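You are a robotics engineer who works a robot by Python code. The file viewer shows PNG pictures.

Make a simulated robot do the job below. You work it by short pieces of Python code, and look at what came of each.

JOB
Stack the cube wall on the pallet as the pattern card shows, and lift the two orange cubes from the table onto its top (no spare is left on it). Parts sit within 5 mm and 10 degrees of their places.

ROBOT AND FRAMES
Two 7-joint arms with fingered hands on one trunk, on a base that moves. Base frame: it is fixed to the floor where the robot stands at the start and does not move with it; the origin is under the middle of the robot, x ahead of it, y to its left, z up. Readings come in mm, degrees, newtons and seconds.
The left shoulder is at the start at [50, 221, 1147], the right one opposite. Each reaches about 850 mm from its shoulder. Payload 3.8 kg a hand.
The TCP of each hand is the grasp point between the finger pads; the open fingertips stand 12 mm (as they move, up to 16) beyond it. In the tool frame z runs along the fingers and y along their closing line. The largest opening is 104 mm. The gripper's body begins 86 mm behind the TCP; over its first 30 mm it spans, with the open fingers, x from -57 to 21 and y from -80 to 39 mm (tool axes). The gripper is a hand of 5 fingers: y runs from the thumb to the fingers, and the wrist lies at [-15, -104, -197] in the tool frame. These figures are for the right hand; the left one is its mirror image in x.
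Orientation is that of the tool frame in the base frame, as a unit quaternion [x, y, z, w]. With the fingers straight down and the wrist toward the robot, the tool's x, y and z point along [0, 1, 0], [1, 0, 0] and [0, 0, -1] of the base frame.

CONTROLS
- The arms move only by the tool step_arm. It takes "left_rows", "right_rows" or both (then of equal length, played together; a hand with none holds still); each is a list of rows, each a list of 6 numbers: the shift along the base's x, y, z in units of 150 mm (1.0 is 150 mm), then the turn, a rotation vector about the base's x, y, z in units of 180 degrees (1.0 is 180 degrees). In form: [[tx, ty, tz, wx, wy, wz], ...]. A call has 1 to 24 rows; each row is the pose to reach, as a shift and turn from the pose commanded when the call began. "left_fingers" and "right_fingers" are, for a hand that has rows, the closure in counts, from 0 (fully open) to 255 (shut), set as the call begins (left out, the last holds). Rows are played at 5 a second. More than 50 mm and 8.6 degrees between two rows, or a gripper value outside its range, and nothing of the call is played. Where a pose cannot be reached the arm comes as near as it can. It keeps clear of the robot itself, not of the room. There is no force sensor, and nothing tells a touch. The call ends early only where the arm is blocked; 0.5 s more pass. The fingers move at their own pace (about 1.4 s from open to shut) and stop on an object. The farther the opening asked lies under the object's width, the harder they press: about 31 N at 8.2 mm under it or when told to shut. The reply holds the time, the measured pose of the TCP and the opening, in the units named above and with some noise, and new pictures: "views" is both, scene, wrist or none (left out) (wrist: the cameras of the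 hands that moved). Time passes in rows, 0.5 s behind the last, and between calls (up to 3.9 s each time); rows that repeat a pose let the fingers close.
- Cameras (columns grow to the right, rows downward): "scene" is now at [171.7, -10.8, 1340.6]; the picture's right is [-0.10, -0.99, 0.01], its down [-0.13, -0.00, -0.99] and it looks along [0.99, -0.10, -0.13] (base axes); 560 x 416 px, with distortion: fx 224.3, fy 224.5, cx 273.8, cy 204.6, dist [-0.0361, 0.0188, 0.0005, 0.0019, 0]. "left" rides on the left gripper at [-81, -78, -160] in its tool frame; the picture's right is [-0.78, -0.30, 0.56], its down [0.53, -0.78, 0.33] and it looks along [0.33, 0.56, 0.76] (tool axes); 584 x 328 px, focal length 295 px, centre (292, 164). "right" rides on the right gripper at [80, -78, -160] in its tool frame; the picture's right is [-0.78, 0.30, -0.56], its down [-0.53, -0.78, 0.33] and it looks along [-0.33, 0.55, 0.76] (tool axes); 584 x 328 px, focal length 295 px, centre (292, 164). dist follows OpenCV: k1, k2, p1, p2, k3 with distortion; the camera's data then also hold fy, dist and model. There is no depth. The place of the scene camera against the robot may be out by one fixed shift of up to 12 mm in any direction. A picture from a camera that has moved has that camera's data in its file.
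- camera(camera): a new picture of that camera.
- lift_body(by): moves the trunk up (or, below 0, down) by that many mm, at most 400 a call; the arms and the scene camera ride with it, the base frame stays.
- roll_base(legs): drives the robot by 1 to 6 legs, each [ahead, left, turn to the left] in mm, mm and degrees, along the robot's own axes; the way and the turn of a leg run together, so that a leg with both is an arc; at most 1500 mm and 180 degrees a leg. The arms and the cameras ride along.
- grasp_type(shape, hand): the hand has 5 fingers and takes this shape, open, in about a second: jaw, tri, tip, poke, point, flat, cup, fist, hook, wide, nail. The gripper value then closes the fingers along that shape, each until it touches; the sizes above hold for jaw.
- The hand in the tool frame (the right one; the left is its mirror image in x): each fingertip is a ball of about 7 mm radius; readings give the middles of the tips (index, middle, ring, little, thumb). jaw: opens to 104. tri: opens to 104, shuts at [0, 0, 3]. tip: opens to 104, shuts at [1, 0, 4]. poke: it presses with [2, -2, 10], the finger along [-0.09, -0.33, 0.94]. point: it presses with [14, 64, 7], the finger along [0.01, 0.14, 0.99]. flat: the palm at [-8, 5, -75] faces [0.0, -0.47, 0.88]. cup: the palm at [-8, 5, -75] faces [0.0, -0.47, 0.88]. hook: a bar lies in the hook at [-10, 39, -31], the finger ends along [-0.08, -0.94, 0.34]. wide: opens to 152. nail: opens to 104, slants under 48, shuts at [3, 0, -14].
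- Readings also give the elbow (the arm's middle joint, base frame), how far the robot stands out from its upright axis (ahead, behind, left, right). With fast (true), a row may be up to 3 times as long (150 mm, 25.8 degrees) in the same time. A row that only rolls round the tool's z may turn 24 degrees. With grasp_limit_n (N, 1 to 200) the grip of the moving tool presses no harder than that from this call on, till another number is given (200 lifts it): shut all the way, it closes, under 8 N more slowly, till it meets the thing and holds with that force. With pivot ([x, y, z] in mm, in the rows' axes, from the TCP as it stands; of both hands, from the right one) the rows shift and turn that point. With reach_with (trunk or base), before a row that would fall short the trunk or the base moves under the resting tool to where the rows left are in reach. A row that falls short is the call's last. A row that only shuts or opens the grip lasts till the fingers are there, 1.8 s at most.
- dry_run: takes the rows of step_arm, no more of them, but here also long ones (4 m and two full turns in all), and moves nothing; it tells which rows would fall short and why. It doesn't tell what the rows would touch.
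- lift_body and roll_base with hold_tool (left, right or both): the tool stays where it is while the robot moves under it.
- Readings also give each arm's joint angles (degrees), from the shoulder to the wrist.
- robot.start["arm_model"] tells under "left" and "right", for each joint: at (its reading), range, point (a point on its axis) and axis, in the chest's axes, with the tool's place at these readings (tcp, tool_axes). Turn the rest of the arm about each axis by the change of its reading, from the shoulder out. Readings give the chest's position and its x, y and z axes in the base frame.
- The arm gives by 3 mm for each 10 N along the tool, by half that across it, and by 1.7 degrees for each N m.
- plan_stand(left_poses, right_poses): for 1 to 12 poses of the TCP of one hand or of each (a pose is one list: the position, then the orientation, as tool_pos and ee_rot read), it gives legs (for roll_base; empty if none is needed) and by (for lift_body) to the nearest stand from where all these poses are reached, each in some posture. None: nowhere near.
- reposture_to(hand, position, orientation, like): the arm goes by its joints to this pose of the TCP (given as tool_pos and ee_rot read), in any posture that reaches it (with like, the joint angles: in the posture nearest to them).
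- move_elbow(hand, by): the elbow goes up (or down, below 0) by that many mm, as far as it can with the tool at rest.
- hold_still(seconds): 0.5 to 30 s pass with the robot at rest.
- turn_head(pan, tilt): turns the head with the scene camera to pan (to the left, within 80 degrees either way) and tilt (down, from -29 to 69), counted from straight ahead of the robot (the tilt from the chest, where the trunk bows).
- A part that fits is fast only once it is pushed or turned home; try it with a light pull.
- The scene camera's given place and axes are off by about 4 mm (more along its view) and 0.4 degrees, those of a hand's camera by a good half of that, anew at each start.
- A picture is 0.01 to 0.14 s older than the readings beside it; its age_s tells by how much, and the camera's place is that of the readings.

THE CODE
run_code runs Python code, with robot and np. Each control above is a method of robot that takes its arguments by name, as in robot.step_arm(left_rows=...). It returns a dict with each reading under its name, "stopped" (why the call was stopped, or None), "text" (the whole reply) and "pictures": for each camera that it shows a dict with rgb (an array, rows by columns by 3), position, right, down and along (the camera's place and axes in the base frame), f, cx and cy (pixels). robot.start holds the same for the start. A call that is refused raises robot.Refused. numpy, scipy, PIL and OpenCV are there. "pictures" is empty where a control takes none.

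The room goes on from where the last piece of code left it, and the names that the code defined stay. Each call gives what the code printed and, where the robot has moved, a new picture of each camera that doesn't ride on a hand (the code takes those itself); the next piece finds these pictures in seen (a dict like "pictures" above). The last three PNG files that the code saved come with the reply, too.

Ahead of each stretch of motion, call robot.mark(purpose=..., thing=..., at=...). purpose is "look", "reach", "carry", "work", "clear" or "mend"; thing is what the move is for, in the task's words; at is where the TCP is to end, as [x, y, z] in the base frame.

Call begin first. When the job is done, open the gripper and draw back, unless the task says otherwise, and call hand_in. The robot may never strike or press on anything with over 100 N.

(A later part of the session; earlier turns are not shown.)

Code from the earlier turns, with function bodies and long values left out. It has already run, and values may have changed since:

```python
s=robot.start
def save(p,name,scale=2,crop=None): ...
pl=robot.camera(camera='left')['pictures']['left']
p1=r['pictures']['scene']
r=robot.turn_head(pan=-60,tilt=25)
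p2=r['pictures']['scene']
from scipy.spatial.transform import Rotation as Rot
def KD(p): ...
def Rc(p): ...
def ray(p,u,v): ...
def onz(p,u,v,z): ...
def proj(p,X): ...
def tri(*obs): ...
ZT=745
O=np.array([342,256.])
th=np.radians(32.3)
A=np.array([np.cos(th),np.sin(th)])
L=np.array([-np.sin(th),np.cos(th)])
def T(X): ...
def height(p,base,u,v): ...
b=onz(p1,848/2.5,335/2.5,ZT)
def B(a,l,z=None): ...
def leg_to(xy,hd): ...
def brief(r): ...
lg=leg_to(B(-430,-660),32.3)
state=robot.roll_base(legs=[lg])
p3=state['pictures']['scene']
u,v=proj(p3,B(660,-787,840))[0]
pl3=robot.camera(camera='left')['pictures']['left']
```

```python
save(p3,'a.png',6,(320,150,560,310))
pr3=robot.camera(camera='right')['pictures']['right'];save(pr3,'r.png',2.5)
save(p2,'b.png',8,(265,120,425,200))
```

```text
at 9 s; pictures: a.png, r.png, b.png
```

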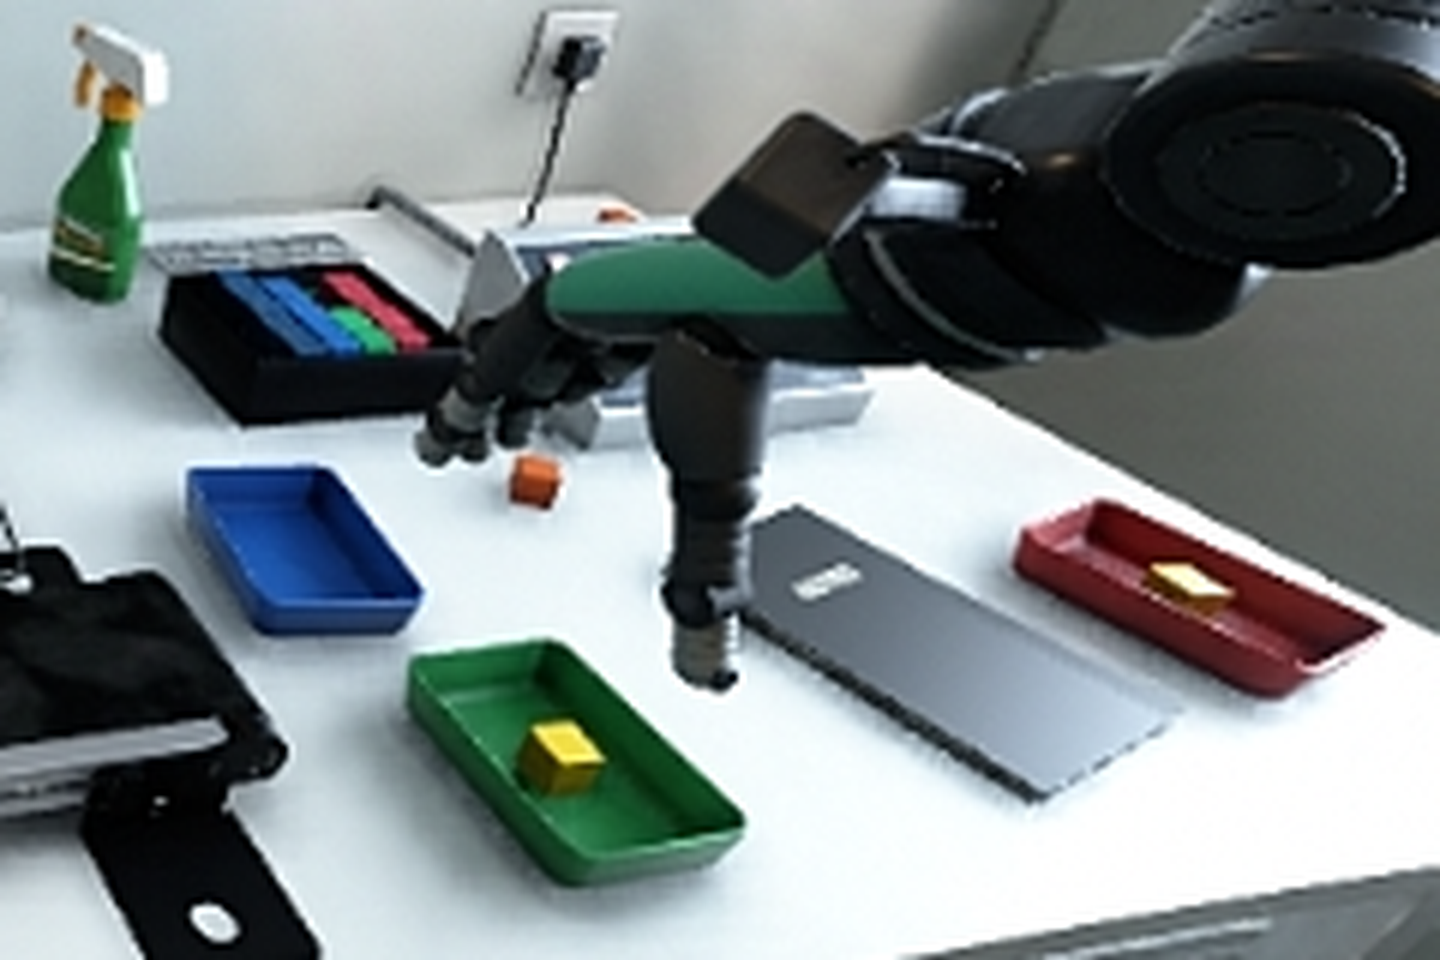

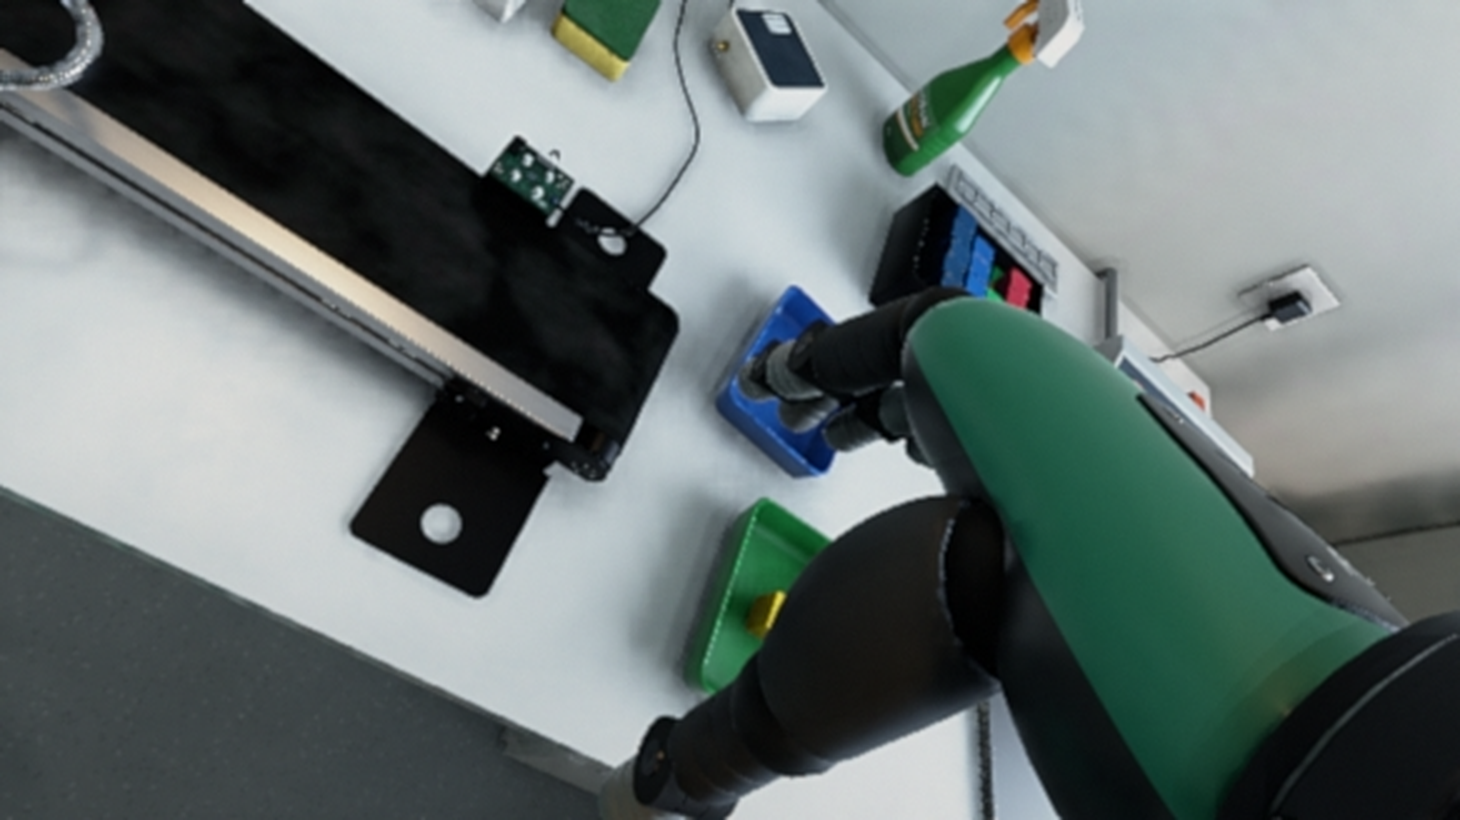

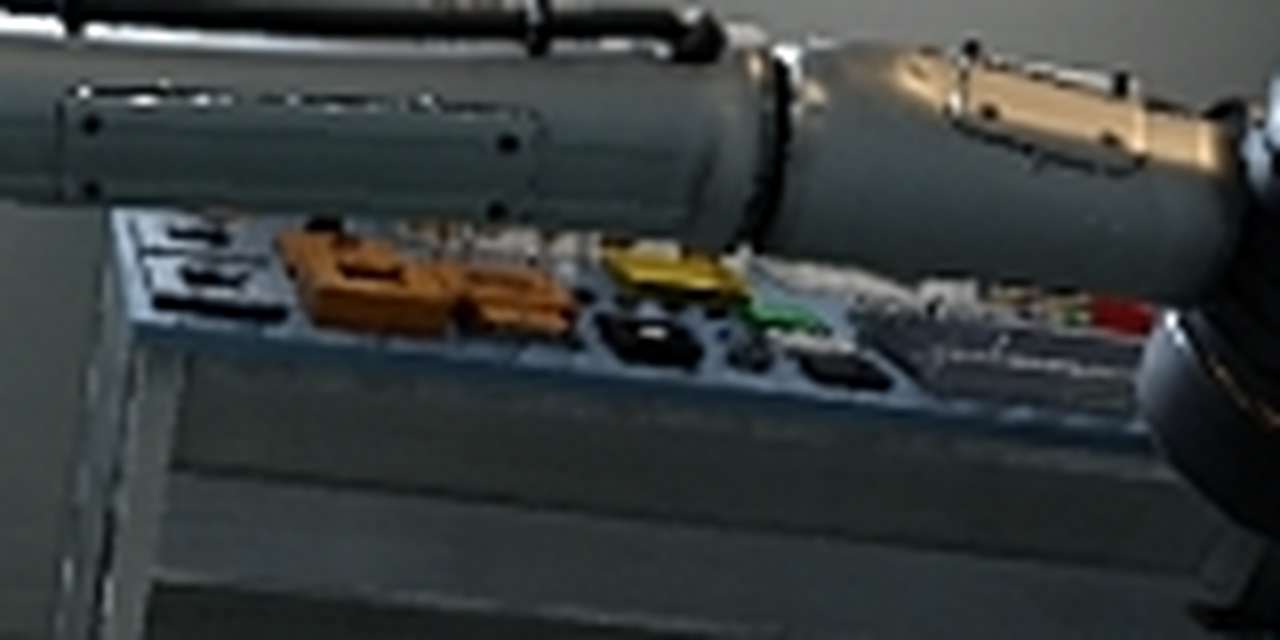

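```python
robot.mark(purpose='reach',thing='cubes and pallet',at=B(187,-1260,1021).tolist())
state=robot.turn_head(pan=-8,tilt=32)
lg=leg_to(B(-400,-1360),32.3);print(lg)
state=robot.roll_base(legs=[lg]);brief(state)
print(T(state['robot x, y, heading'][:2]))
p4=state['pictures']['scene'];save(p4,'a.png',2.5)
pl4=robot.camera(camera='left')['pictures']['left'];save(pl4,'l.png',2.5)
pr4=robot.camera(camera='right')['pictures']['right'];save(pr4,'r.png',2.5)
```

```text
[32.38695962565156, -683.0224493285683, -0.30000000000000426]
stopped None | clock 14.1 | left_tool_pos [1161.3, -692.1, 1022.0] | left_ee_rot [0.484, 0.875, 0.0, 0.0] | left_finger_gap 103.6 | right_tool_pos [1309.4, -1167.8, 1017.2] | right_ee_rot [0.483, 0.875, 0.001, 0.0] | right_finger_gap 103.5 | robot x, y, heading [720.5, -1093.4, 32.3] | left_joint angles [59.1, 7.8, -23.6, 98.3, 13.2, -107.9, 25.6] | right_joint angles [30.5, 109.4, -19.5, 121.4, 89.5, -50.9, 30.7] | left_elbow [836.4, -725.6, 985.4] | right_elbow [1023.1, -1493.8, 1239.8] | chest position [728.0, -1084.8, 1152.5] | 
[ -401.1 -1342.8]
at 14 s; pictures: scene, a.png, l.png, r.png
```

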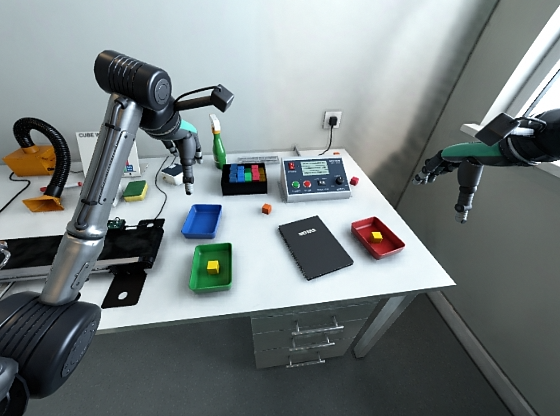

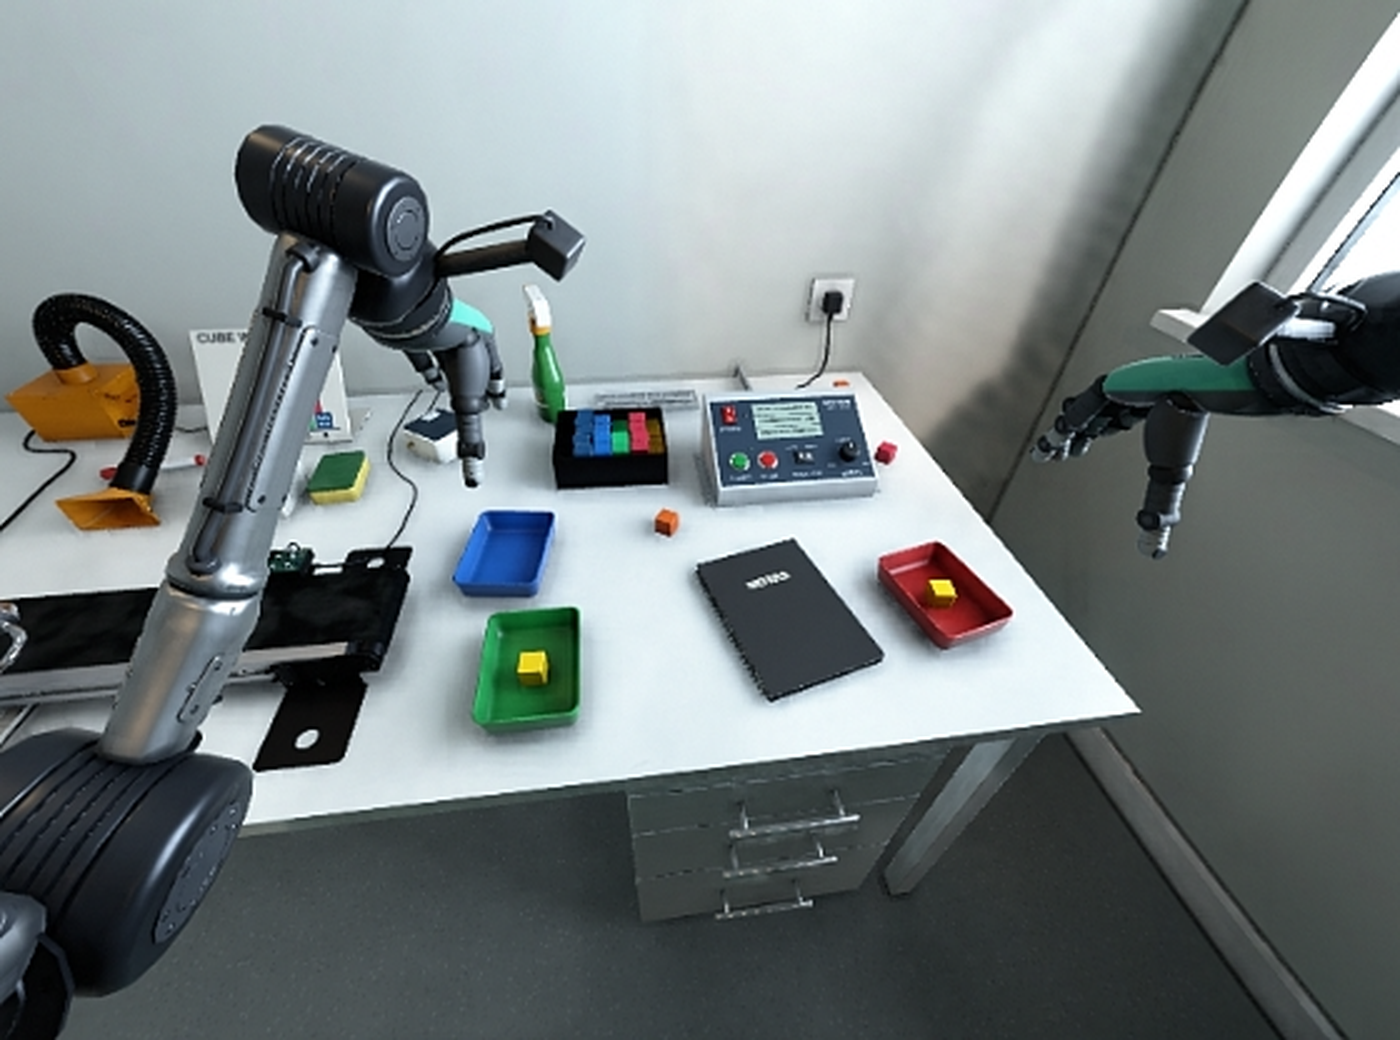

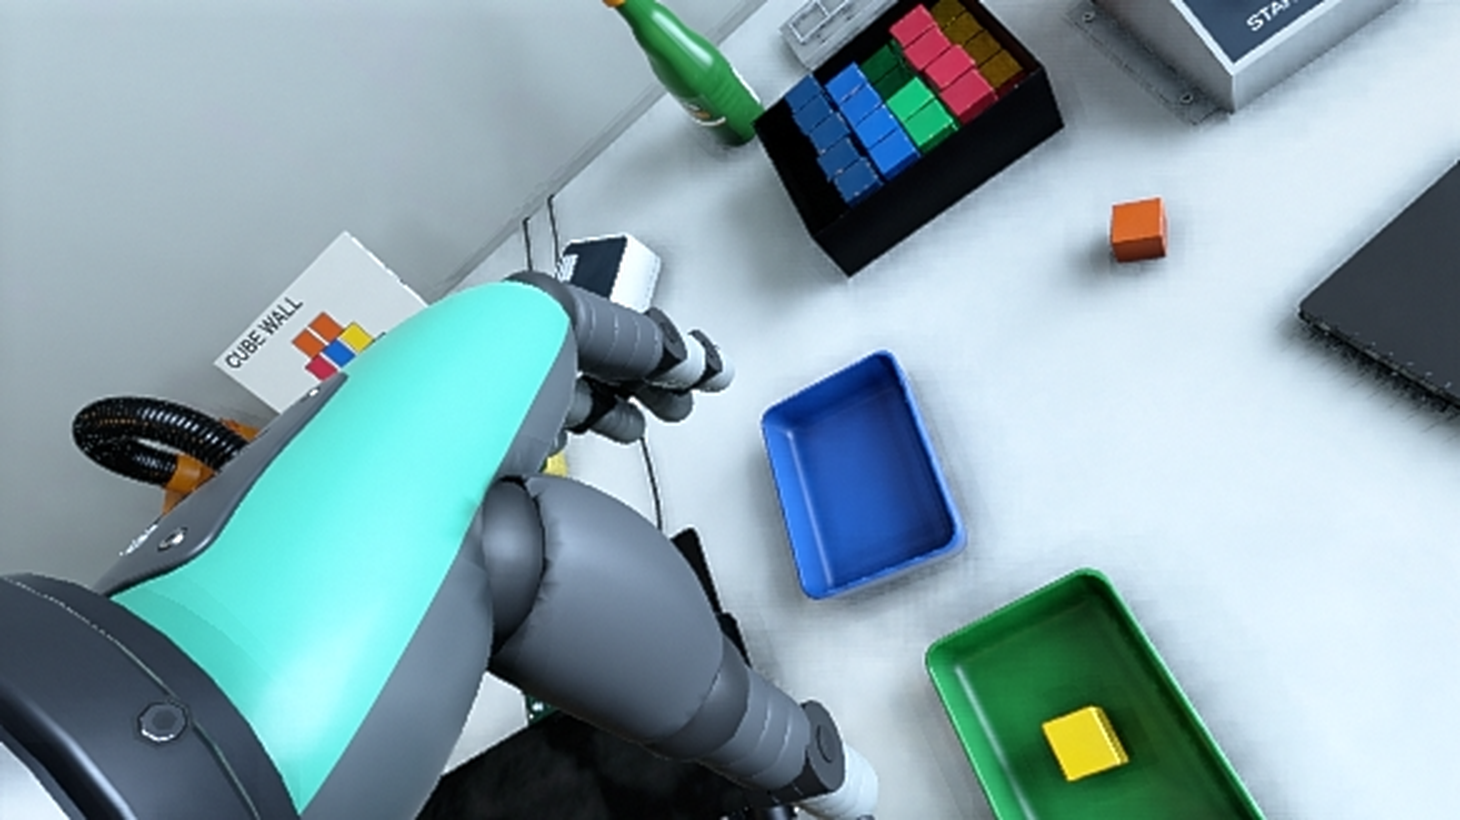

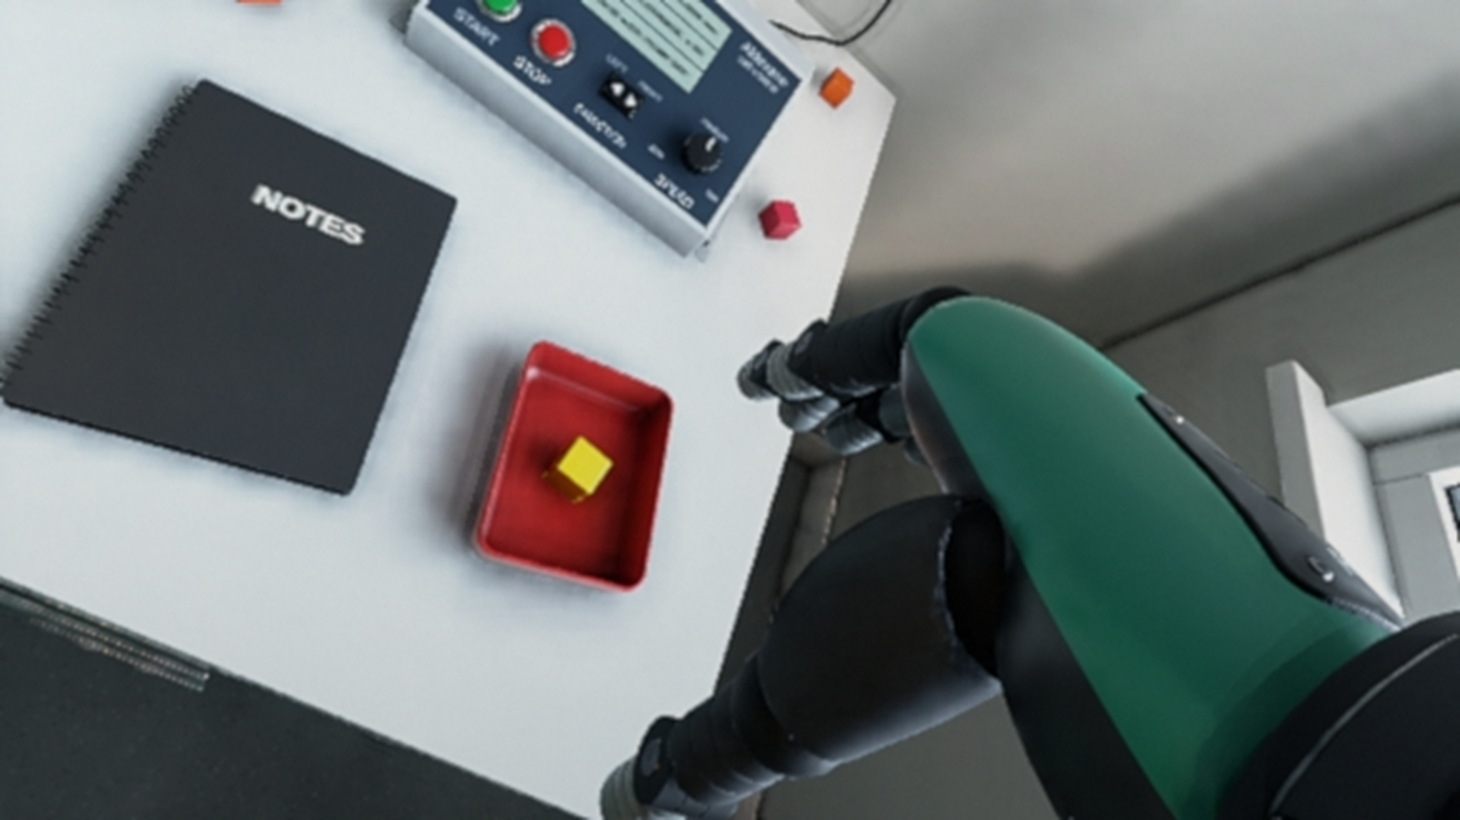

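```python
save(p4,'a.png',9,(200,135,370,225))
save(pl4,'l.png',8,(285,0,445,120))
for n,(u,v) in dict(cornerNR=(1140,712),cornerBR=(860,373),back=(570,384),front=(300,820),pallet1=(594,393),pallet2=(694,391),pallet3=(698,408),boxFL=(556,488),boxFR=(668,484),orange=(667,528),red=(886,458),or2=(841,390),y1=(533,675),y2=(940,600)).items():
    print(n,T(onz(p4,u/2.5,v/2.5,ZT)))
print(T(tri((p4,667/2.5,521/2.5),(pl4,1139/2.5,230/2.5))[0]),tri((p4,667/2.5,521/2.5),(pl4,1139/2.5,230/2.5))[1])
print(T(tri((p4,556/2.5,488/2.5),(pl4,849/2.5,276/2.5))[0]))
print(T(tri((p4,886/2.5,452/2.5),(pr4,780/2.5,219/2.5))[0]))
print(T(tri((p4,860/2.5,373/2.5),(pr4,895/2.5,98/2.5))[0]))
```

```text
cornerNR [    4.5 -1892.7   745. ]
cornerBR [  808.9 -1893.3   745. ]
back [  819.2 -1277.    745. ]
front [    4.9 -1049.1   745. ]
pallet1 [  775.5 -1325.1   745. ]
pallet2 [  763.  -1524.3   745. ]
pallet3 [  694.6 -1521.6   745. ]
boxFL [  471.6 -1261.6   745. ]
boxFR [  462.1 -1436.7   745. ]
orange [  358.4 -1423.1   745. ]
red [  493.7 -1815.3   745. ]
or2 [  738.  -1824.3   745. ]
y1 [  133.3 -1247.9   745. ]
y2 [  181.  -1752.7   745. ]
[  360.5 -1420.7   755.2] [2.9, 2.9]
[  460.6 -1261.5   753.4]
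[  474.4 -1799.3   772.6]
[  779.9 -1878.2   761. ]
at 14 s; pictures: a.png, l.png
```

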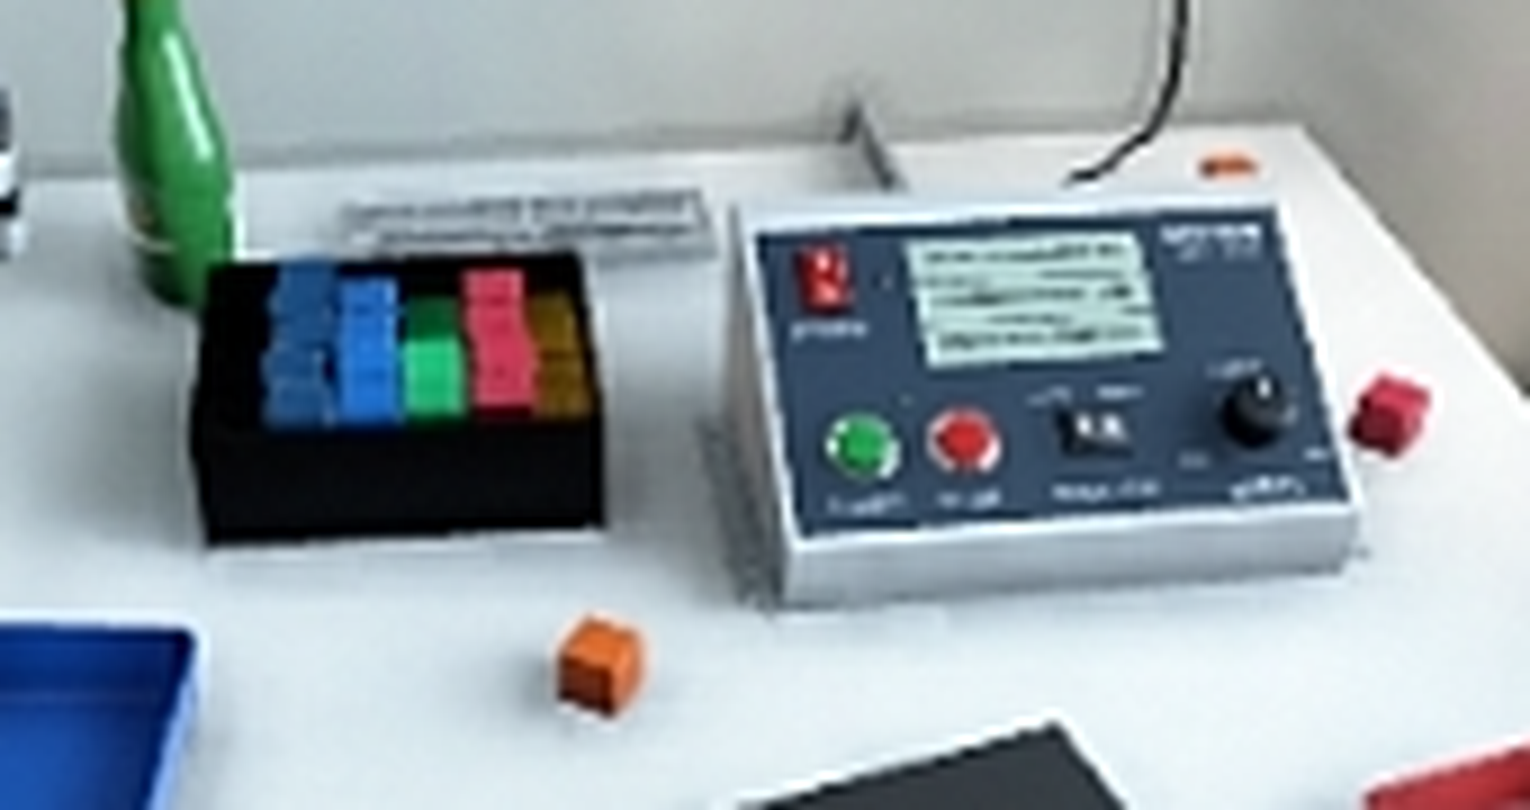

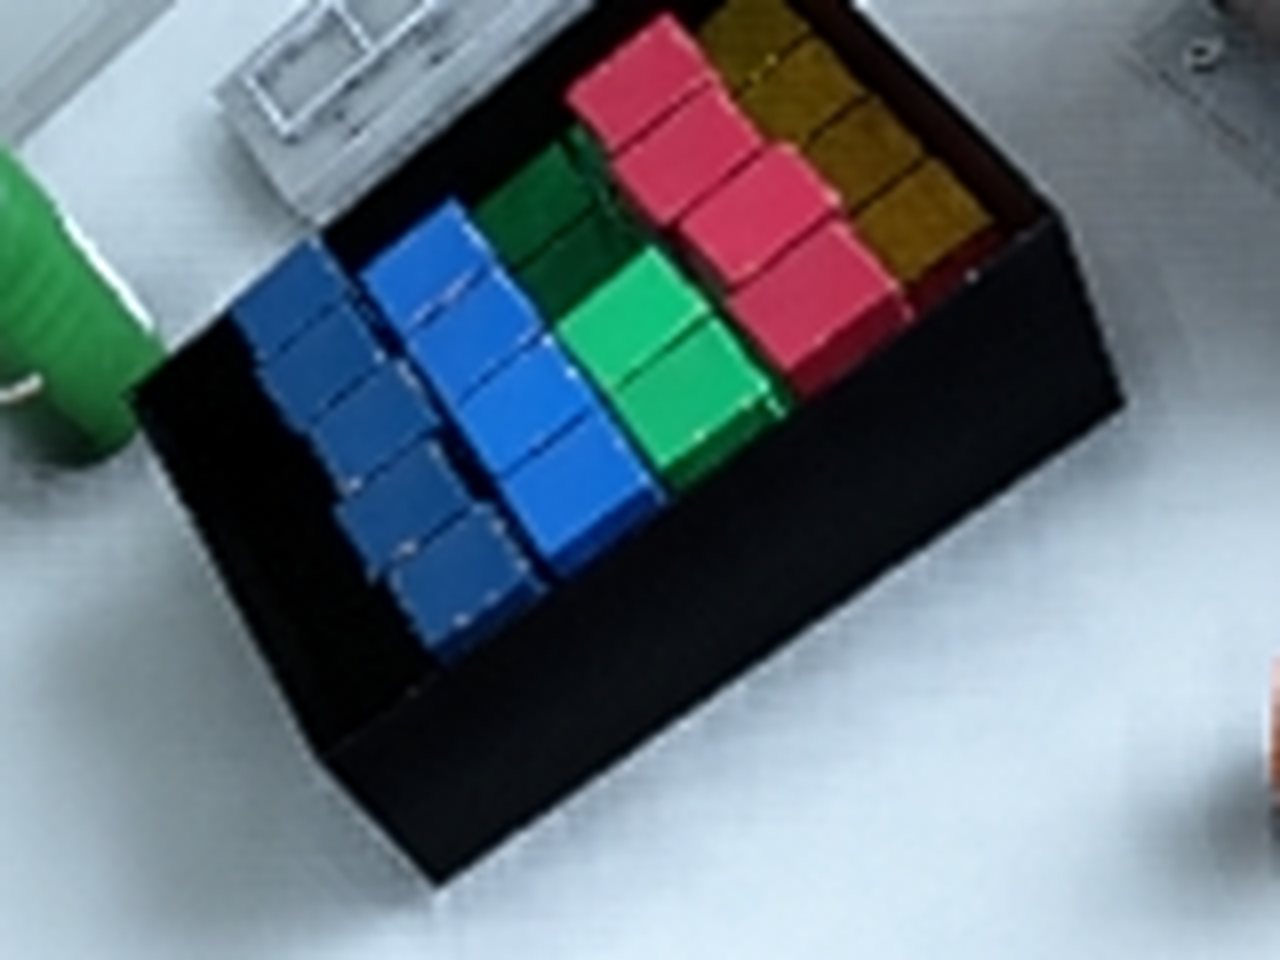

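```python
A3=np.array([A[0],A[1],0]);L3=np.array([L[0],L[1],0]);Z3=np.array([0,0,1.])
RT=np.array([A3,L3,Z3]).T   # table axes in base
R0=Rot.from_matrix(np.array([L3,A3,-Z3]).T)
def ori(yaw=0,tilt=0,roll=0):
    # yaw: turn to left about z; tilt: fingers point forward (about tool x); roll about the closing line
    return Rot.from_rotvec(Z3*np.radians(yaw))*Rot.from_rotvec(-L3*np.radians(tilt))*Rot.from_rotvec(A3*np.radians(roll))*R0
def pose(a,l,z,R): return B(a,l,z).tolist()+R.as_quat().tolist()
for hand in('left','right'):
  for tilt in(0,15,30,45):
    r=robot.plan_stand(**{hand+'_poses':[pose(735,-1350,770,ori(0,tilt)),pose(735,-1500,770,ori(0,tilt)),pose(735,-1420,900,ori(0,tilt))]})
    print(hand,tilt,r['text'])
print(r.keys())
```

```text
left 0 legs: [[900.0, -750.0, 0.0]]
by: -100.0
left 15 legs: [[825.0, -750.0, 0.0], [0.0, 0.0, 15.0]]
by: -200.0
left 30 legs: [[825.0, -750.0, 0.0], [0.0, 0.0, 15.0]]
by: -200.0
left 45 legs: [[225.0, 225.0, 0.0], [0.0, 0.0, -90.0]]
by: -200.0
right 0 legs: None
by: None
right 15 legs: None
by: None
right 30 legs: [[150.0, 75.0, 0.0], [0.0, 0.0, 30.0]]
by: -200.0
right 45 legs: [[150.0, 75.0, 0.0], [0.0, 0.0, 30.0]]
by: -200.0
dict_keys(['stopped', 'text', 'legs', 'by', 'pictures'])
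at 14 s; pictures: scene
```

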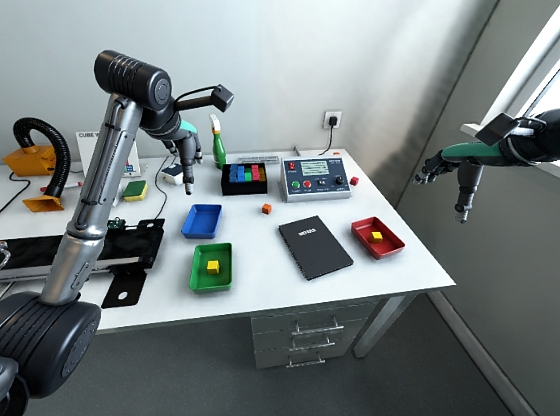

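```python
for u,v in((1075,742),(1200,900),(1315,1038)): print('skirt',T(onz(p4,u/2.5,v/2.5,0)))
print('leg',T(onz(p4,890/2.5,895/2.5,0)),T(onz(p4,910/2.5,892/2.5,0)),'cab',T(onz(p4,640/2.5,921/2.5,0)),T(onz(p4,862/2.5,890/2.5,0)))
X,e=tri((p4,1150/2.5,322/2.5),(pr4,1268/2.5,370/2.5),(p2,372/2.5,281/2.5));print('sill',T(X),e)
for hand in('left','right'):
  for yaw,tilt,roll in((0,10,0),(0,0,30),(0,0,-30),(180,0,0),(0,10,45),(0,10,-45),(90,0,0),(-90,0,0)):
    R=ori(yaw,tilt,roll)
    r=robot.plan_stand(**{hand+'_poses':[pose(735,-1355,775,R),pose(735,-1495,775,R),pose(735,-1425,890,R)]})
    print(hand,yaw,tilt,roll,r['legs'],r['by'])
```

```text
skirt [  293.2 -2417.7     0. ]
skirt [  -38.7 -2443.1     0. ]
skirt [ -228.9 -2460.2     0. ]
leg [   49.7 -1832.      0. ] [   49.1 -1873.9     0. ] cab [   72.8 -1336.7     0. ] [   65.6 -1779.8     0. ]
sill [  614.6 -2321.1   922.3] [2.8, 6.4, 7.2]
left 0 10 0 [[825.0, -750.0, 0.0], [0.0, 0.0, 15.0]] -200.0
left 0 0 30 [[750.0, -750.0, 0.0]] -100.0
left 0 0 -30 None None
left 180 0 0 [[900.0, -750.0, 0.0]] -200.0
left 0 10 45 [[750.0, -750.0, 0.0]] 0.0
left 0 10 -45 [[225.0, 225.0, 0.0], [0.0, 0.0, -90.0]] -200.0
left 90 0 0 [[750.0, -750.0, 0.0]] -100.0
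left -90 0 0 None None
right 0 10 0 None None
right 0 0 30 None None
right 0 0 -30 None None
right 180 0 0 None None
right 0 10 45 None None
right 0 10 -45 None None
right 90 0 0 None None
right -90 0 0 None None
at 14 s; pictures: scene
```

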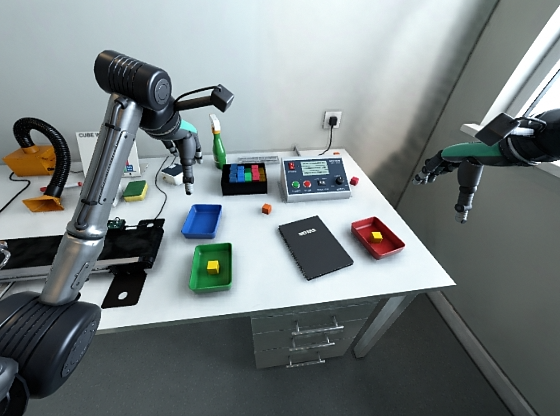

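```python
robot.mark(purpose='look',thing='room for the base at the table',at=state['left_tool_pos'])
state=robot.turn_head(pan=0,tilt=69)
p5=state['pictures']['scene'];save(p5,'a.png',2.5)
print({k:v for k,v in p5.items() if k!='rgb'});print(T(p5['position']))
print(state['stands out'])
```

```text
{'position': array([  816.1, -1030.5,  1234.4]), 'right': array([ 0.5, -0.8,  0. ]), 'down': array([-0.8, -0.5, -0.2]), 'along': array([ 0.2,  0.1, -1. ]), 'f': 224.3, 'cx': 273.8, 'cy': 204.6, 'fy': 224.5, 'dist': array([-0.,  0.,  0.,  0.,  0.]), 'model': 'radial', 'age_s': 0.038}
[ -286.7 -1340.8  1234.4]
[664.0, 349.0, 346.0, 573.0]
at 16 s; pictures: scene, a.png
```

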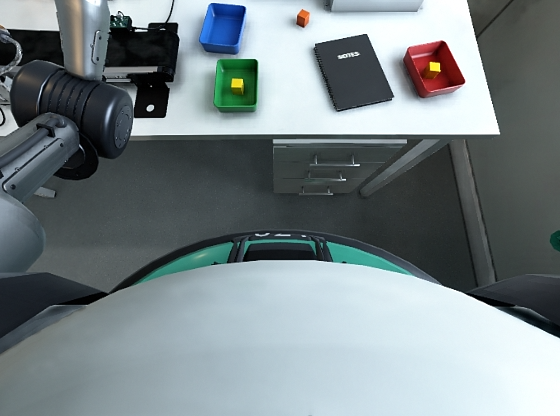

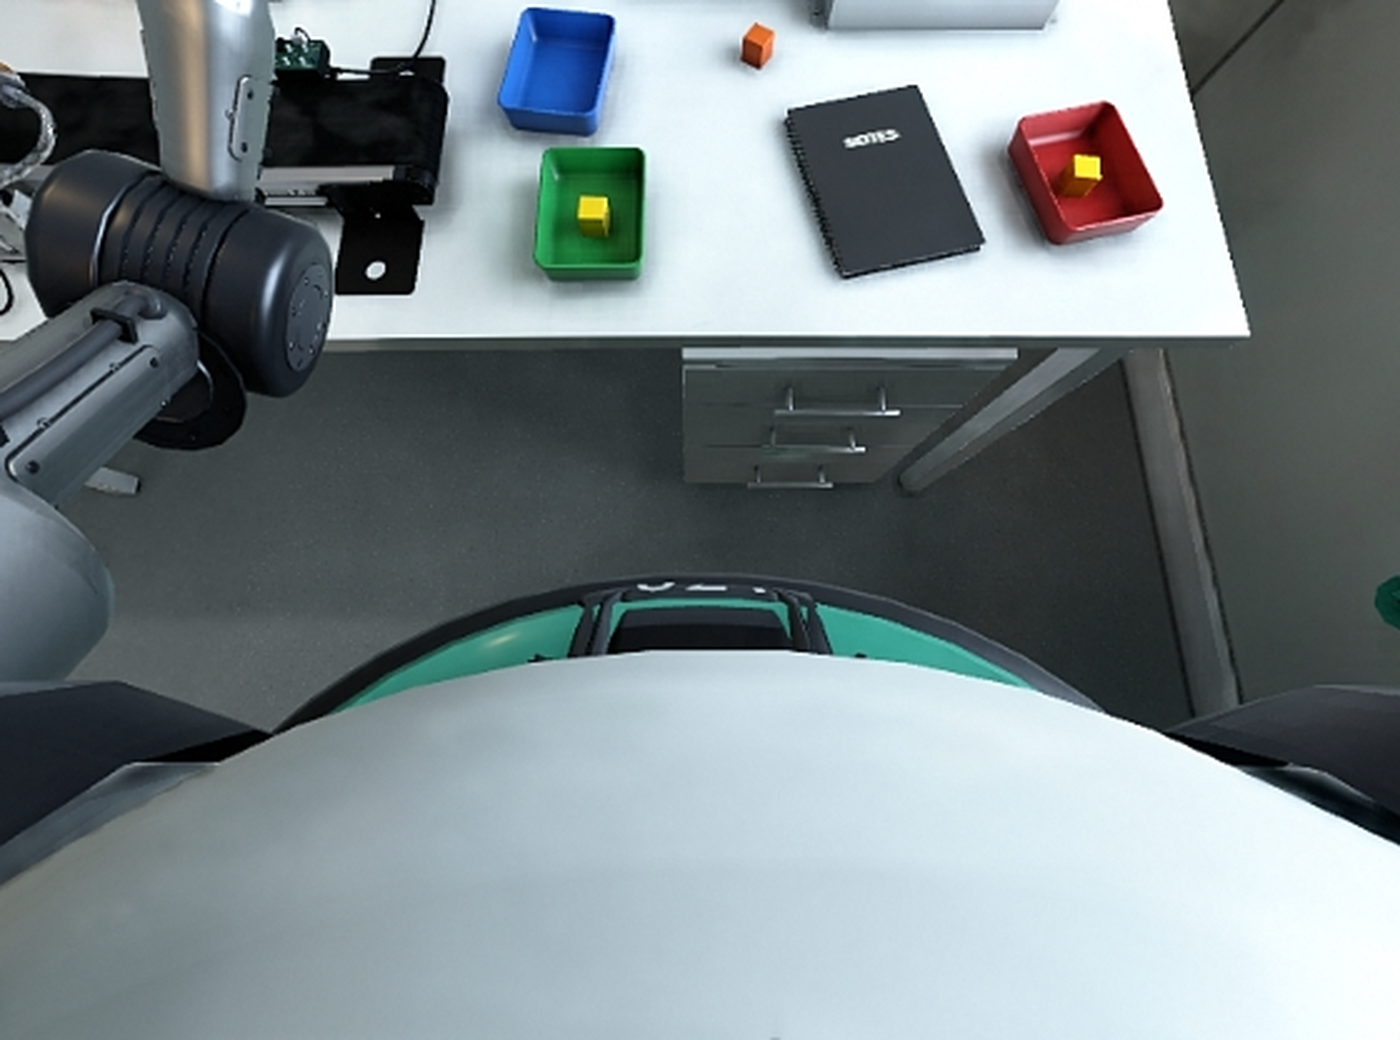

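```python
AM=s['arm_model']
def fk_chest(hand,q,full=False):
    m=AM[hand];R=np.eye(3);t=np.zeros(3);pts=[]
    for i in range(7):
        p=np.array(m['point'][i]);ax=np.array(m['axis'][i]);ax=ax/np.linalg.norm(ax)
        pts.append(R@p+t)
        Ri=Rot.from_rotvec(ax*np.radians(q[i]-m['at'][i])).as_matrix()
        t=R@(p-Ri@p)+t;R=R@Ri
    X=R@np.array(m['tcp'])+t;Rt=R@np.array(m['tool_axes']).T
    return (X,Rt,pts) if full else (X,Rt)
def chest(st): return np.array(st['chest position']),np.array(st['chest axes']).T
for h in('left','right'):
    c,Rch=chest(state);X,Rt=fk_chest(h,state[h+'_joint angles']);print(c+Rch@X,state[h+'_tool_pos'])
def row_to(st,hand,X,R):
    d=(np.array(X)-st[hand+'_tool_pos'])/150
    w=(R*Rot.from_quat(st[hand+'_ee_rot']).inv()).as_rotvec()/np.pi
    return d.tolist()+w.tolist()
for a in(250,300,350,400,450,500,550,600):
    r=robot.dry_run(left_rows=[row_to(state,'left',B(a,-1122,775),ori())])
    print(a,r['text'])
```

```text
[1162.2 -692.7 1021.4] [1162.8, -691.7, 1021.3]
[ 1309.6 -1169.1  1016.7] [1310.6, -1167.7, 1017.2]
250 every row is in reach
left fingertips at the last pose, as now bent (base frame): [[1204.0, -534.0, 773.0], [1196.0, -519.0, 772.0], [1188.0, -504.0, 776.0], [1177.0, -493.0, 795.0], [1103.0, -591.0, 774.0]]
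300 every row is in reach
left fingertips at the last pose, as now bent (base frame): [[1247.0, -507.0, 773.0], [1238.0, -492.0, 772.0], [1230.0, -477.0, 776.0], [1220.0, -466.0, 795.0], [1145.0, -565.0, 774.0]]
350 every row is in reach
left fingertips at the last pose, as now bent (base frame): [[1289.0, -480.0, 773.0], [1281.0, -465.0, 772.0], [1272.0, -450.0, 776.0], [1262.0, -439.0, 795.0], [1187.0, -538.0, 774.0]]
400 left hand would fall short: row 1 (row 1: the arm is stretched; short by 58.0 mm and 0.0 degrees; the last pose is in reach with the trunk moved by -200.0 mm; with reach_with the robot looks for a place from which the rows are in reach)
left fingertips at the last pose, as now bent (base frame): [[1331.0, -453.0, 773.0], [1323.0, -438.0, 772.0], [1315.0, -424.0, 776.0], [1304.0, -413.0, 795.0], [1229.0, -511.0, 774.0]]
450 left hand would fall short: row 1 (row 1: the arm is stretched; short by 115.0 mm and 0.0 degrees; the last pose is in reach with the trunk moved by -200.0 mm; with reach_with the robot looks for a place from which the rows are in reach)
left fingertips at the last pose, as now bent (base frame): [[1373.0, -427.0, 773.0], [1365.0, -412.0, 772.0], [1357.0, -397.0, 776.0], [1346.0, -386.0, 795.0], [1272.0, -484.0, 774.0]]
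500 left hand would fall short: row 1 (row 1: the arm is stretched; short by 168.0 mm and 0.0 degrees; no clear posture reaches the last pose from here; it does with the base 200.0 mm ahead and 0.0 to the left; with reach_with the robot looks for a place from which the rows are in reach)
left fingertips at the last pose, as now bent (base frame): [[1416.0, -400.0, 773.0], [1408.0, -385.0, 772.0], [1399.0, -370.0, 776.0], [1389.0, -359.0, 795.0], [1314.0, -458.0, 774.0]]
550 left hand would fall short: row 1 (row 1: the arm is stretched; short by 220.0 mm and 0.0 degrees; no clear posture reaches the last pose from here; it does with the base 200.0 mm ahead and 0.0 to the left and the trunk moved by -150.0; with reach_with the robot looks for a place from which the rows are in reach)
left fingertips at the last pose, as now bent (base frame): [[1458.0, -373.0, 773.0], [1450.0, -358.0, 772.0], [1441.0, -344.0, 776.0], [1431.0, -332.0, 795.0], [1356.0, -431.0, 774.0]]
600 left hand would fall short: row 1 (row 1: the arm is stretched; short by 270.0 mm and 0.0 degrees; no clear posture reaches the last pose from here; it does with the base 300.0 mm ahead and 0.0 to the left; with reach_with the robot looks for a place from which the rows are in reach)
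left fingertips at the last pose, as now bent (base frame): [[1500.0, -347.0, 773.0], [1492.0, -332.0, 772.0], [1484.0, -317.0, 776.0], [1473.0, -306.0, 795.0], [1398.0, -404.0, 774.0]]
at 16 s; pictures: scene
```

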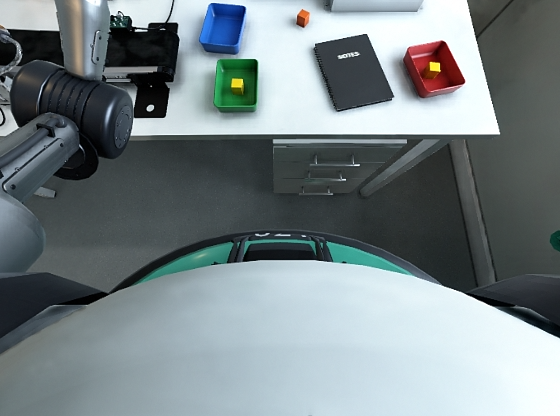

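```python
import time
t0=time.time();st=set()
x0,y0,h0=state['robot x, y, heading'];c0=T([x0,y0])
for hand in('left','right'):
  for l in(-1100,-1300,-1425,-1600,-1815):
    for a in(600,650,700,740):
        r=robot.plan_stand(**{hand+'_poses':[pose(a,l,775,ori(0,10))]})
        if r['legs'] is None: print(hand,a,l,None);continue
        lg=np.sum(r['legs'],axis=0) if len(r['legs']) else np.zeros(3)
        print(hand,a,l,'->',c0+lg[:2],lg[2],r['by'])
print(time.time()-t0)
```

```text
left 600 -1100 -> [ -251.1 -1267.8] -30.0 -200.0
left 650 -1100 -> [ -251.1 -1267.8] -30.0 -200.0
left 700 -1100 -> [ -176.1 -1042.8] -90.0 -100.0
left 740 -1100 -> [ -176.1 -1042.8] -90.0 -100.0
left 600 -1300 -> [ -251.1 -1267.8] -30.0 -200.0
left 650 -1300 -> [ -251.1 -1267.8] -60.0 -200.0
left 700 -1300 -> [ -251.1 -1267.8] -60.0 -200.0
left 740 -1300 -> [ -176.1 -1117.8] -90.0 -200.0
left 600 -1425 -> [ -251.1 -1267.8] -60.0 -200.0
left 650 -1425 -> [ -251.1 -1267.8] -60.0 -200.0
left 700 -1425 -> [  348.9 -2092.8] 0.0 -100.0
left 740 -1425 -> [  348.9 -2092.8] 0.0 -100.0
left 600 -1600 -> [ -326.1 -1492.8] -60.0 -200.0
left 650 -1600 -> [  348.9 -2092.8] 0.0 0.0
left 700 -1600 -> [  348.9 -2092.8] 0.0 0.0
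left 740 -1600 -> [  348.9 -2092.8] 0.0 0.0
left 600 -1815 -> [ -251.1 -1942.8] -30.0 -200.0
left 650 -1815 -> [  348.9 -2092.8] 0.0 100.0
left 700 -1815 -> [  348.9 -2092.8] 0.0 0.0
left 740 -1815 -> [  348.9 -2092.8] 0.0 0.0
right 600 -1100 -> [ -251.1 -1117.8] 30.0 -200.0
right 650 -1100 -> [ -251.1 -1192.8] 60.0 -200.0
right 700 -1100 -> [ -251.1 -1192.8] 60.0 -200.0
right 740 -1100 -> [ -176.1 -1117.8] 90.0 -100.0
right 600 -1300 -> [ -176.1 -1117.8] 0.0 -200.0
right 650 -1300 -> [ -251.1 -1267.8] 60.0 -200.0
right 700 -1300 -> [ -251.1 -1267.8] 60.0 -200.0
right 740 -1300 None
right 600 -1425 -> [ -251.1 -1267.8] 30.0 -200.0
right 650 -1425 -> [ -251.1 -1267.8] 30.0 -200.0
right 700 -1425 -> [ -251.1 -1267.8] 30.0 -200.0
right 740 -1425 None
right 600 -1600 -> [ -251.1 -1267.8] 30.0 -200.0
right 650 -1600 -> [ -251.1 -1267.8] 30.0 -200.0
right 700 -1600 -> [  348.9 -2092.8] 60.0 -100.0
right 740 -1600 -> [  348.9 -2092.8] 60.0 -100.0
right 600 -1815 -> [ -251.1 -1942.8] 60.0 -200.0
right 650 -1815 -> [ -251.1 -1942.8] 60.0 -200.0
right 700 -1815 -> [  348.9 -2092.8] 60.0 -100.0
right 740 -1815 -> [  348.9 -2092.8] 60.0 -100.0
27.958250999450684
at 16 s; pictures: scene
```

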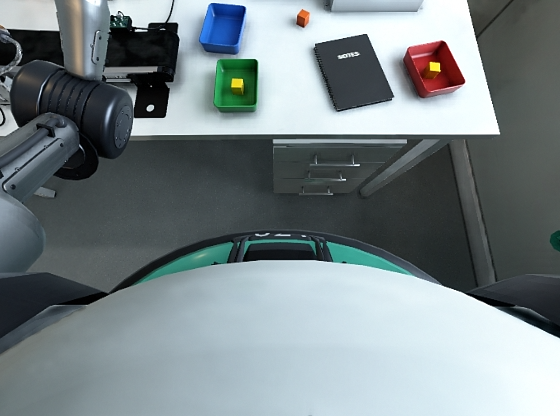

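```python
def tt(*o):
    X,e=tri(*o);return T(X),e
c4=lambda u,v:(p4,200+u/9-.5,135+v/9-.5)
cl=lambda u,v:(pl4,285+u/8-.5,v/8-.5)
c3=lambda u,v:(p3,320+u/6-.5,150+v/6-.5)
r3=lambda u,v:(pr3,u/2.5-.5,v/2.5-.5)
print('pallet BL',tt(c4(345,205),cl(215,95),c3(145,248),r3(955,165)))
print('pallet BR',tt(c4(700,190),c3(337,235),r3(1060,262)))
print('box FL bottom',tt(c4(208,547),cl(438,888),c3(245,427)))
print('box FR bottom',tt(c4(605,527),cl(1127,403)))
print('box FL top',tt(c4(192,432),cl(322,760),c3(255,360)))
print('box FR top',tt(c4(607,415),cl(1058,213)))
print('box BL top',tt(c4(207,263),cl(130,398),c3(168,280),r3(937,183)))
print('red back BR',tt(c4(521,269),cl(668,13)))
print('navy back BL',tt(c4(277,262),cl(228,308)))
print('green front FL',tt(c4(404,398),cl(665,470)))
print('panel top back left',tt(c4(735,203),c3(487,232),r3(1112,336)))
print('panel top back right',tt(c4(1275,190),(pr4,797/2.5,50/2.5)))
print('bottle top',tt((p4,533/2.5,287/2.5),c3(90,25),(p1,842/2.5,243/2.5)))
print('bottle base',T(onz(*c4(180,295),750)),T(onz(*c3(92,285),750)))
print('bar end',tt(c4(853,105),c3(375,190),r3(1105,270)))
```

```text
pallet BL (array([  754. , -1321.2,   752.3]), [6.4, 5.0, 1.8, 3.2])
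pallet BR (array([  753.5, -1520.1,   753.8]), [1.1, 4.0, 4.6])
box FL bottom (array([  465.8, -1260.7,   748.8]), [2.4, 2.3, 0.7])
box FR bottom (array([  470.1, -1433.8,   740.7]), [2.1, 2.1])
box FL top (array([  472. , -1260.1,   802.7]), [3.2, 3.5, 1.7])
box FR top (array([  472.2, -1434.3,   798.1]), [2.9, 2.9])
box BL top (array([  610.2, -1261.8,   800.5]), [5.1, 2.4, 2.3, 0.9])
red back BR (array([  581.3, -1406.7,   808.2]), [3.0, 3.0])
navy back BL (array([  594.3, -1295. ,   812.8]), [2.8, 2.8])
green front FL (array([  453. , -1348.8,   826.3]), [2.9, 2.9])
panel top back left (array([  562.2, -1504.4,   844.5]), [3.8, 5.9, 8.9])
panel top back right (array([  474.5, -1715.2,   893.8]), [3.1, 3.1])
bottle top (array([  759.8, -1237. ,   962.6]), [2.6, 4.5, 2.3])
bottle base [  678.3 -1241.6   750. ] [  695.2 -1242.9   750. ]
bar end (array([  844.7, -1626.3,   751.4]), [5.1, 3.5, 7.6])
at 16 s; pictures: none, as the robot has not moved
```

```python
from scipy.spatial.transform import Slerp
def cur(hand,st=None):
    st=st or state
    return np.array(st[hand+'_tool_pos']),Rot.from_quat(st[hand+'_ee_rot'])
def path_rows(hand,wps,n=None,v=38,w=7.0,blend=0,hold=0,ease=True):
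    """wps: list of (X,R) in base frame; returns rows with eased timing; corners rounded by blend mm"""
    X0,R0_=cur(hand);P=[X0]+[np.array(p[0],float) for p in wps];Rs=[R0_]+[p[1] for p in wps]
    seg=[max(np.linalg.norm(P[i+1]-P[i])/v,np.degrees((Rs[i+1]*Rs[i].inv()).magnitude())/w,1e-3) for i in range(len(wps))]
    S=np.r_[0,np.cumsum(seg)];sl=Slerp(S,Rot.concatenate(Rs));P=np.array(P)
    def pos(t):
        X=np.array([np.interp(t,S,P[:,k]) for k in range(3)])
        if blend:
            for i in range(1,len(P)-1):
                l0=np.linalg.norm(P[i]-P[i-1]);l1=np.linalg.norm(P[i+1]-P[i])
                if l0<1 or l1<1: continue
                f0=min(blend/l0,.5);f1=min(blend/l1,.5);ta=S[i]-f0*seg[i-1];tb=S[i]+f1*seg[i]
                if ta<t<tb:
                    u=.5*(t-ta)/(S[i]-ta) if t<S[i] else .5+.5*(t-S[i])/(tb-S[i])
                    a_=P[i]+(P[i-1]-P[i])*f0;b_=P[i]+(P[i+1]-P[i])*f1
                    X=(1-u)**2*a_+2*u*(1-u)*P[i]+u*u*b_
        return X
    if n is None: n=max(1,int(np.ceil(S[-1]+(1.2 if ease and S[-1]>1 else 0))))
    wt=np.ones(n)
    if ease and n>=3: wt[0]=.55;wt[-1]=.35
    if ease and n>=5: wt[-2]=.75
    ts=np.minimum(np.cumsum(wt)/wt.sum()*S[-1],S[-1])
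    rows=[((pos(t)-X0)/150).tolist()+((sl(t)*R0_.inv()).as_rotvec()/np.pi).tolist() for t in ts]
    return rows+[rows[-1]]*hold
def TP(hand,st=None):
    X,R=cur(hand,st);return T(X)
wl=[(B(350,-1255,940),ori(0,5))]
wr=[(B(-150,-1650,850),ori(0,-15))]
rl=path_rows('left',wl,n=10);rr=path_rows('right',wr,n=10)
print(robot.dry_run(left_rows=rl,right_rows=rr)['text'])
```

```text
right hand would fall short: row 6, 7, 8, 9, 10 (row 6: joint 4 at its end (1 is at the shoulder); short by 16.0 mm and 1.0 degrees; the last pose is in reach with the trunk moved by 100.0 mm; with reach_with the robot looks for a place from which the rows are in reach)
left fingertips at the last pose, as now bent (base frame): [[1360.0, -593.0, 943.0], [1352.0, -578.0, 942.0], [1343.0, -563.0, 946.0], [1331.0, -553.0, 965.0], [1258.0, -650.0, 934.0]]
right fingertips at the last pose, as now bent (base frame): [[1140.0, -1185.0, 832.0], [1150.0, -1199.0, 831.0], [1159.0, -1213.0, 835.0], [1170.0, -1224.0, 854.0], [1048.0, -1251.0, 863.0]]
at 16 s; pictures: scene
```

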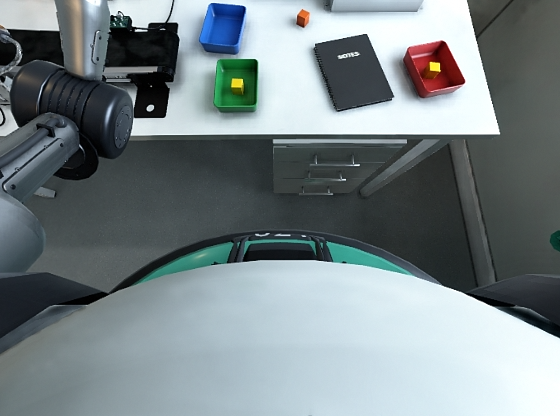

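```python
wr=[(B(-90,-1750,880),ori(0,0)),(B(-190,-1680,720),ori(0,-5))]
rl=path_rows('left',wl,n=12);rr=path_rows('right',wr,n=12,blend=80)
d=robot.dry_run(left_rows=rl,right_rows=rr)['text'];print(d)
if d.startswith('every row'):
    robot.mark(purpose='reach',thing='cubes in the box',at=wl[0][0].tolist())
    state=robot.step_arm(left_rows=rl,right_rows=rr,views='wrist');brief(state);print(state['stands out'],T(state['left_elbow']),T(state['right_elbow']))
    pl6=robot.camera(camera='left')['pictures']['left'];save(pl6,'l.png',2.5)
    pr6=robot.camera(camera='right')['pictures']['right'];save(pr6,'r.png',2.5)
```

```text
every row is in reach
left fingertips at the last pose, as now bent (base frame): [[1360.0, -593.0, 943.0], [1352.0, -578.0, 942.0], [1343.0, -563.0, 946.0], [1331.0, -553.0, 965.0], [1258.0, -650.0, 934.0]]
right fingertips at the last pose, as now bent (base frame): [[1124.0, -1231.0, 712.0], [1134.0, -1245.0, 711.0], [1143.0, -1259.0, 715.0], [1151.0, -1272.0, 734.0], [1029.0, -1298.0, 723.0]]
stopped None | clock 18.4 | left_tool_pos [1307.7, -618.6, 939.9] | left_ee_rot [0.482, 0.875, 0.038, 0.021] | left_finger_gap 103.6 | right_tool_pos [1080.1, -1267.3, 719.4] | right_ee_rot [0.481, 0.875, -0.038, -0.021] | right_finger_gap 103.7 | robot x, y, heading [720.4, -1093.4, 32.3] | left_joint angles [76.3, 3.5, -38.3, 46.7, 20.1, -67.6, 26.4] | right_joint angles [76.0, 113.9, -132.6, 139.4, -7.5, -30.3, 80.4] | left_elbow [880.1, -729.1, 1061.0] | right_elbow [942.2, -1538.0, 1166.6] | chest position [728.5, -1085.6, 1154.0] | 
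[824.0, 349.0, 346.0, 572.0] [  -71.6 -1120.2  1061. ] [ -451.3 -1837.1  1166.6]
at 18 s; pictures: scene, l.png, r.png
```

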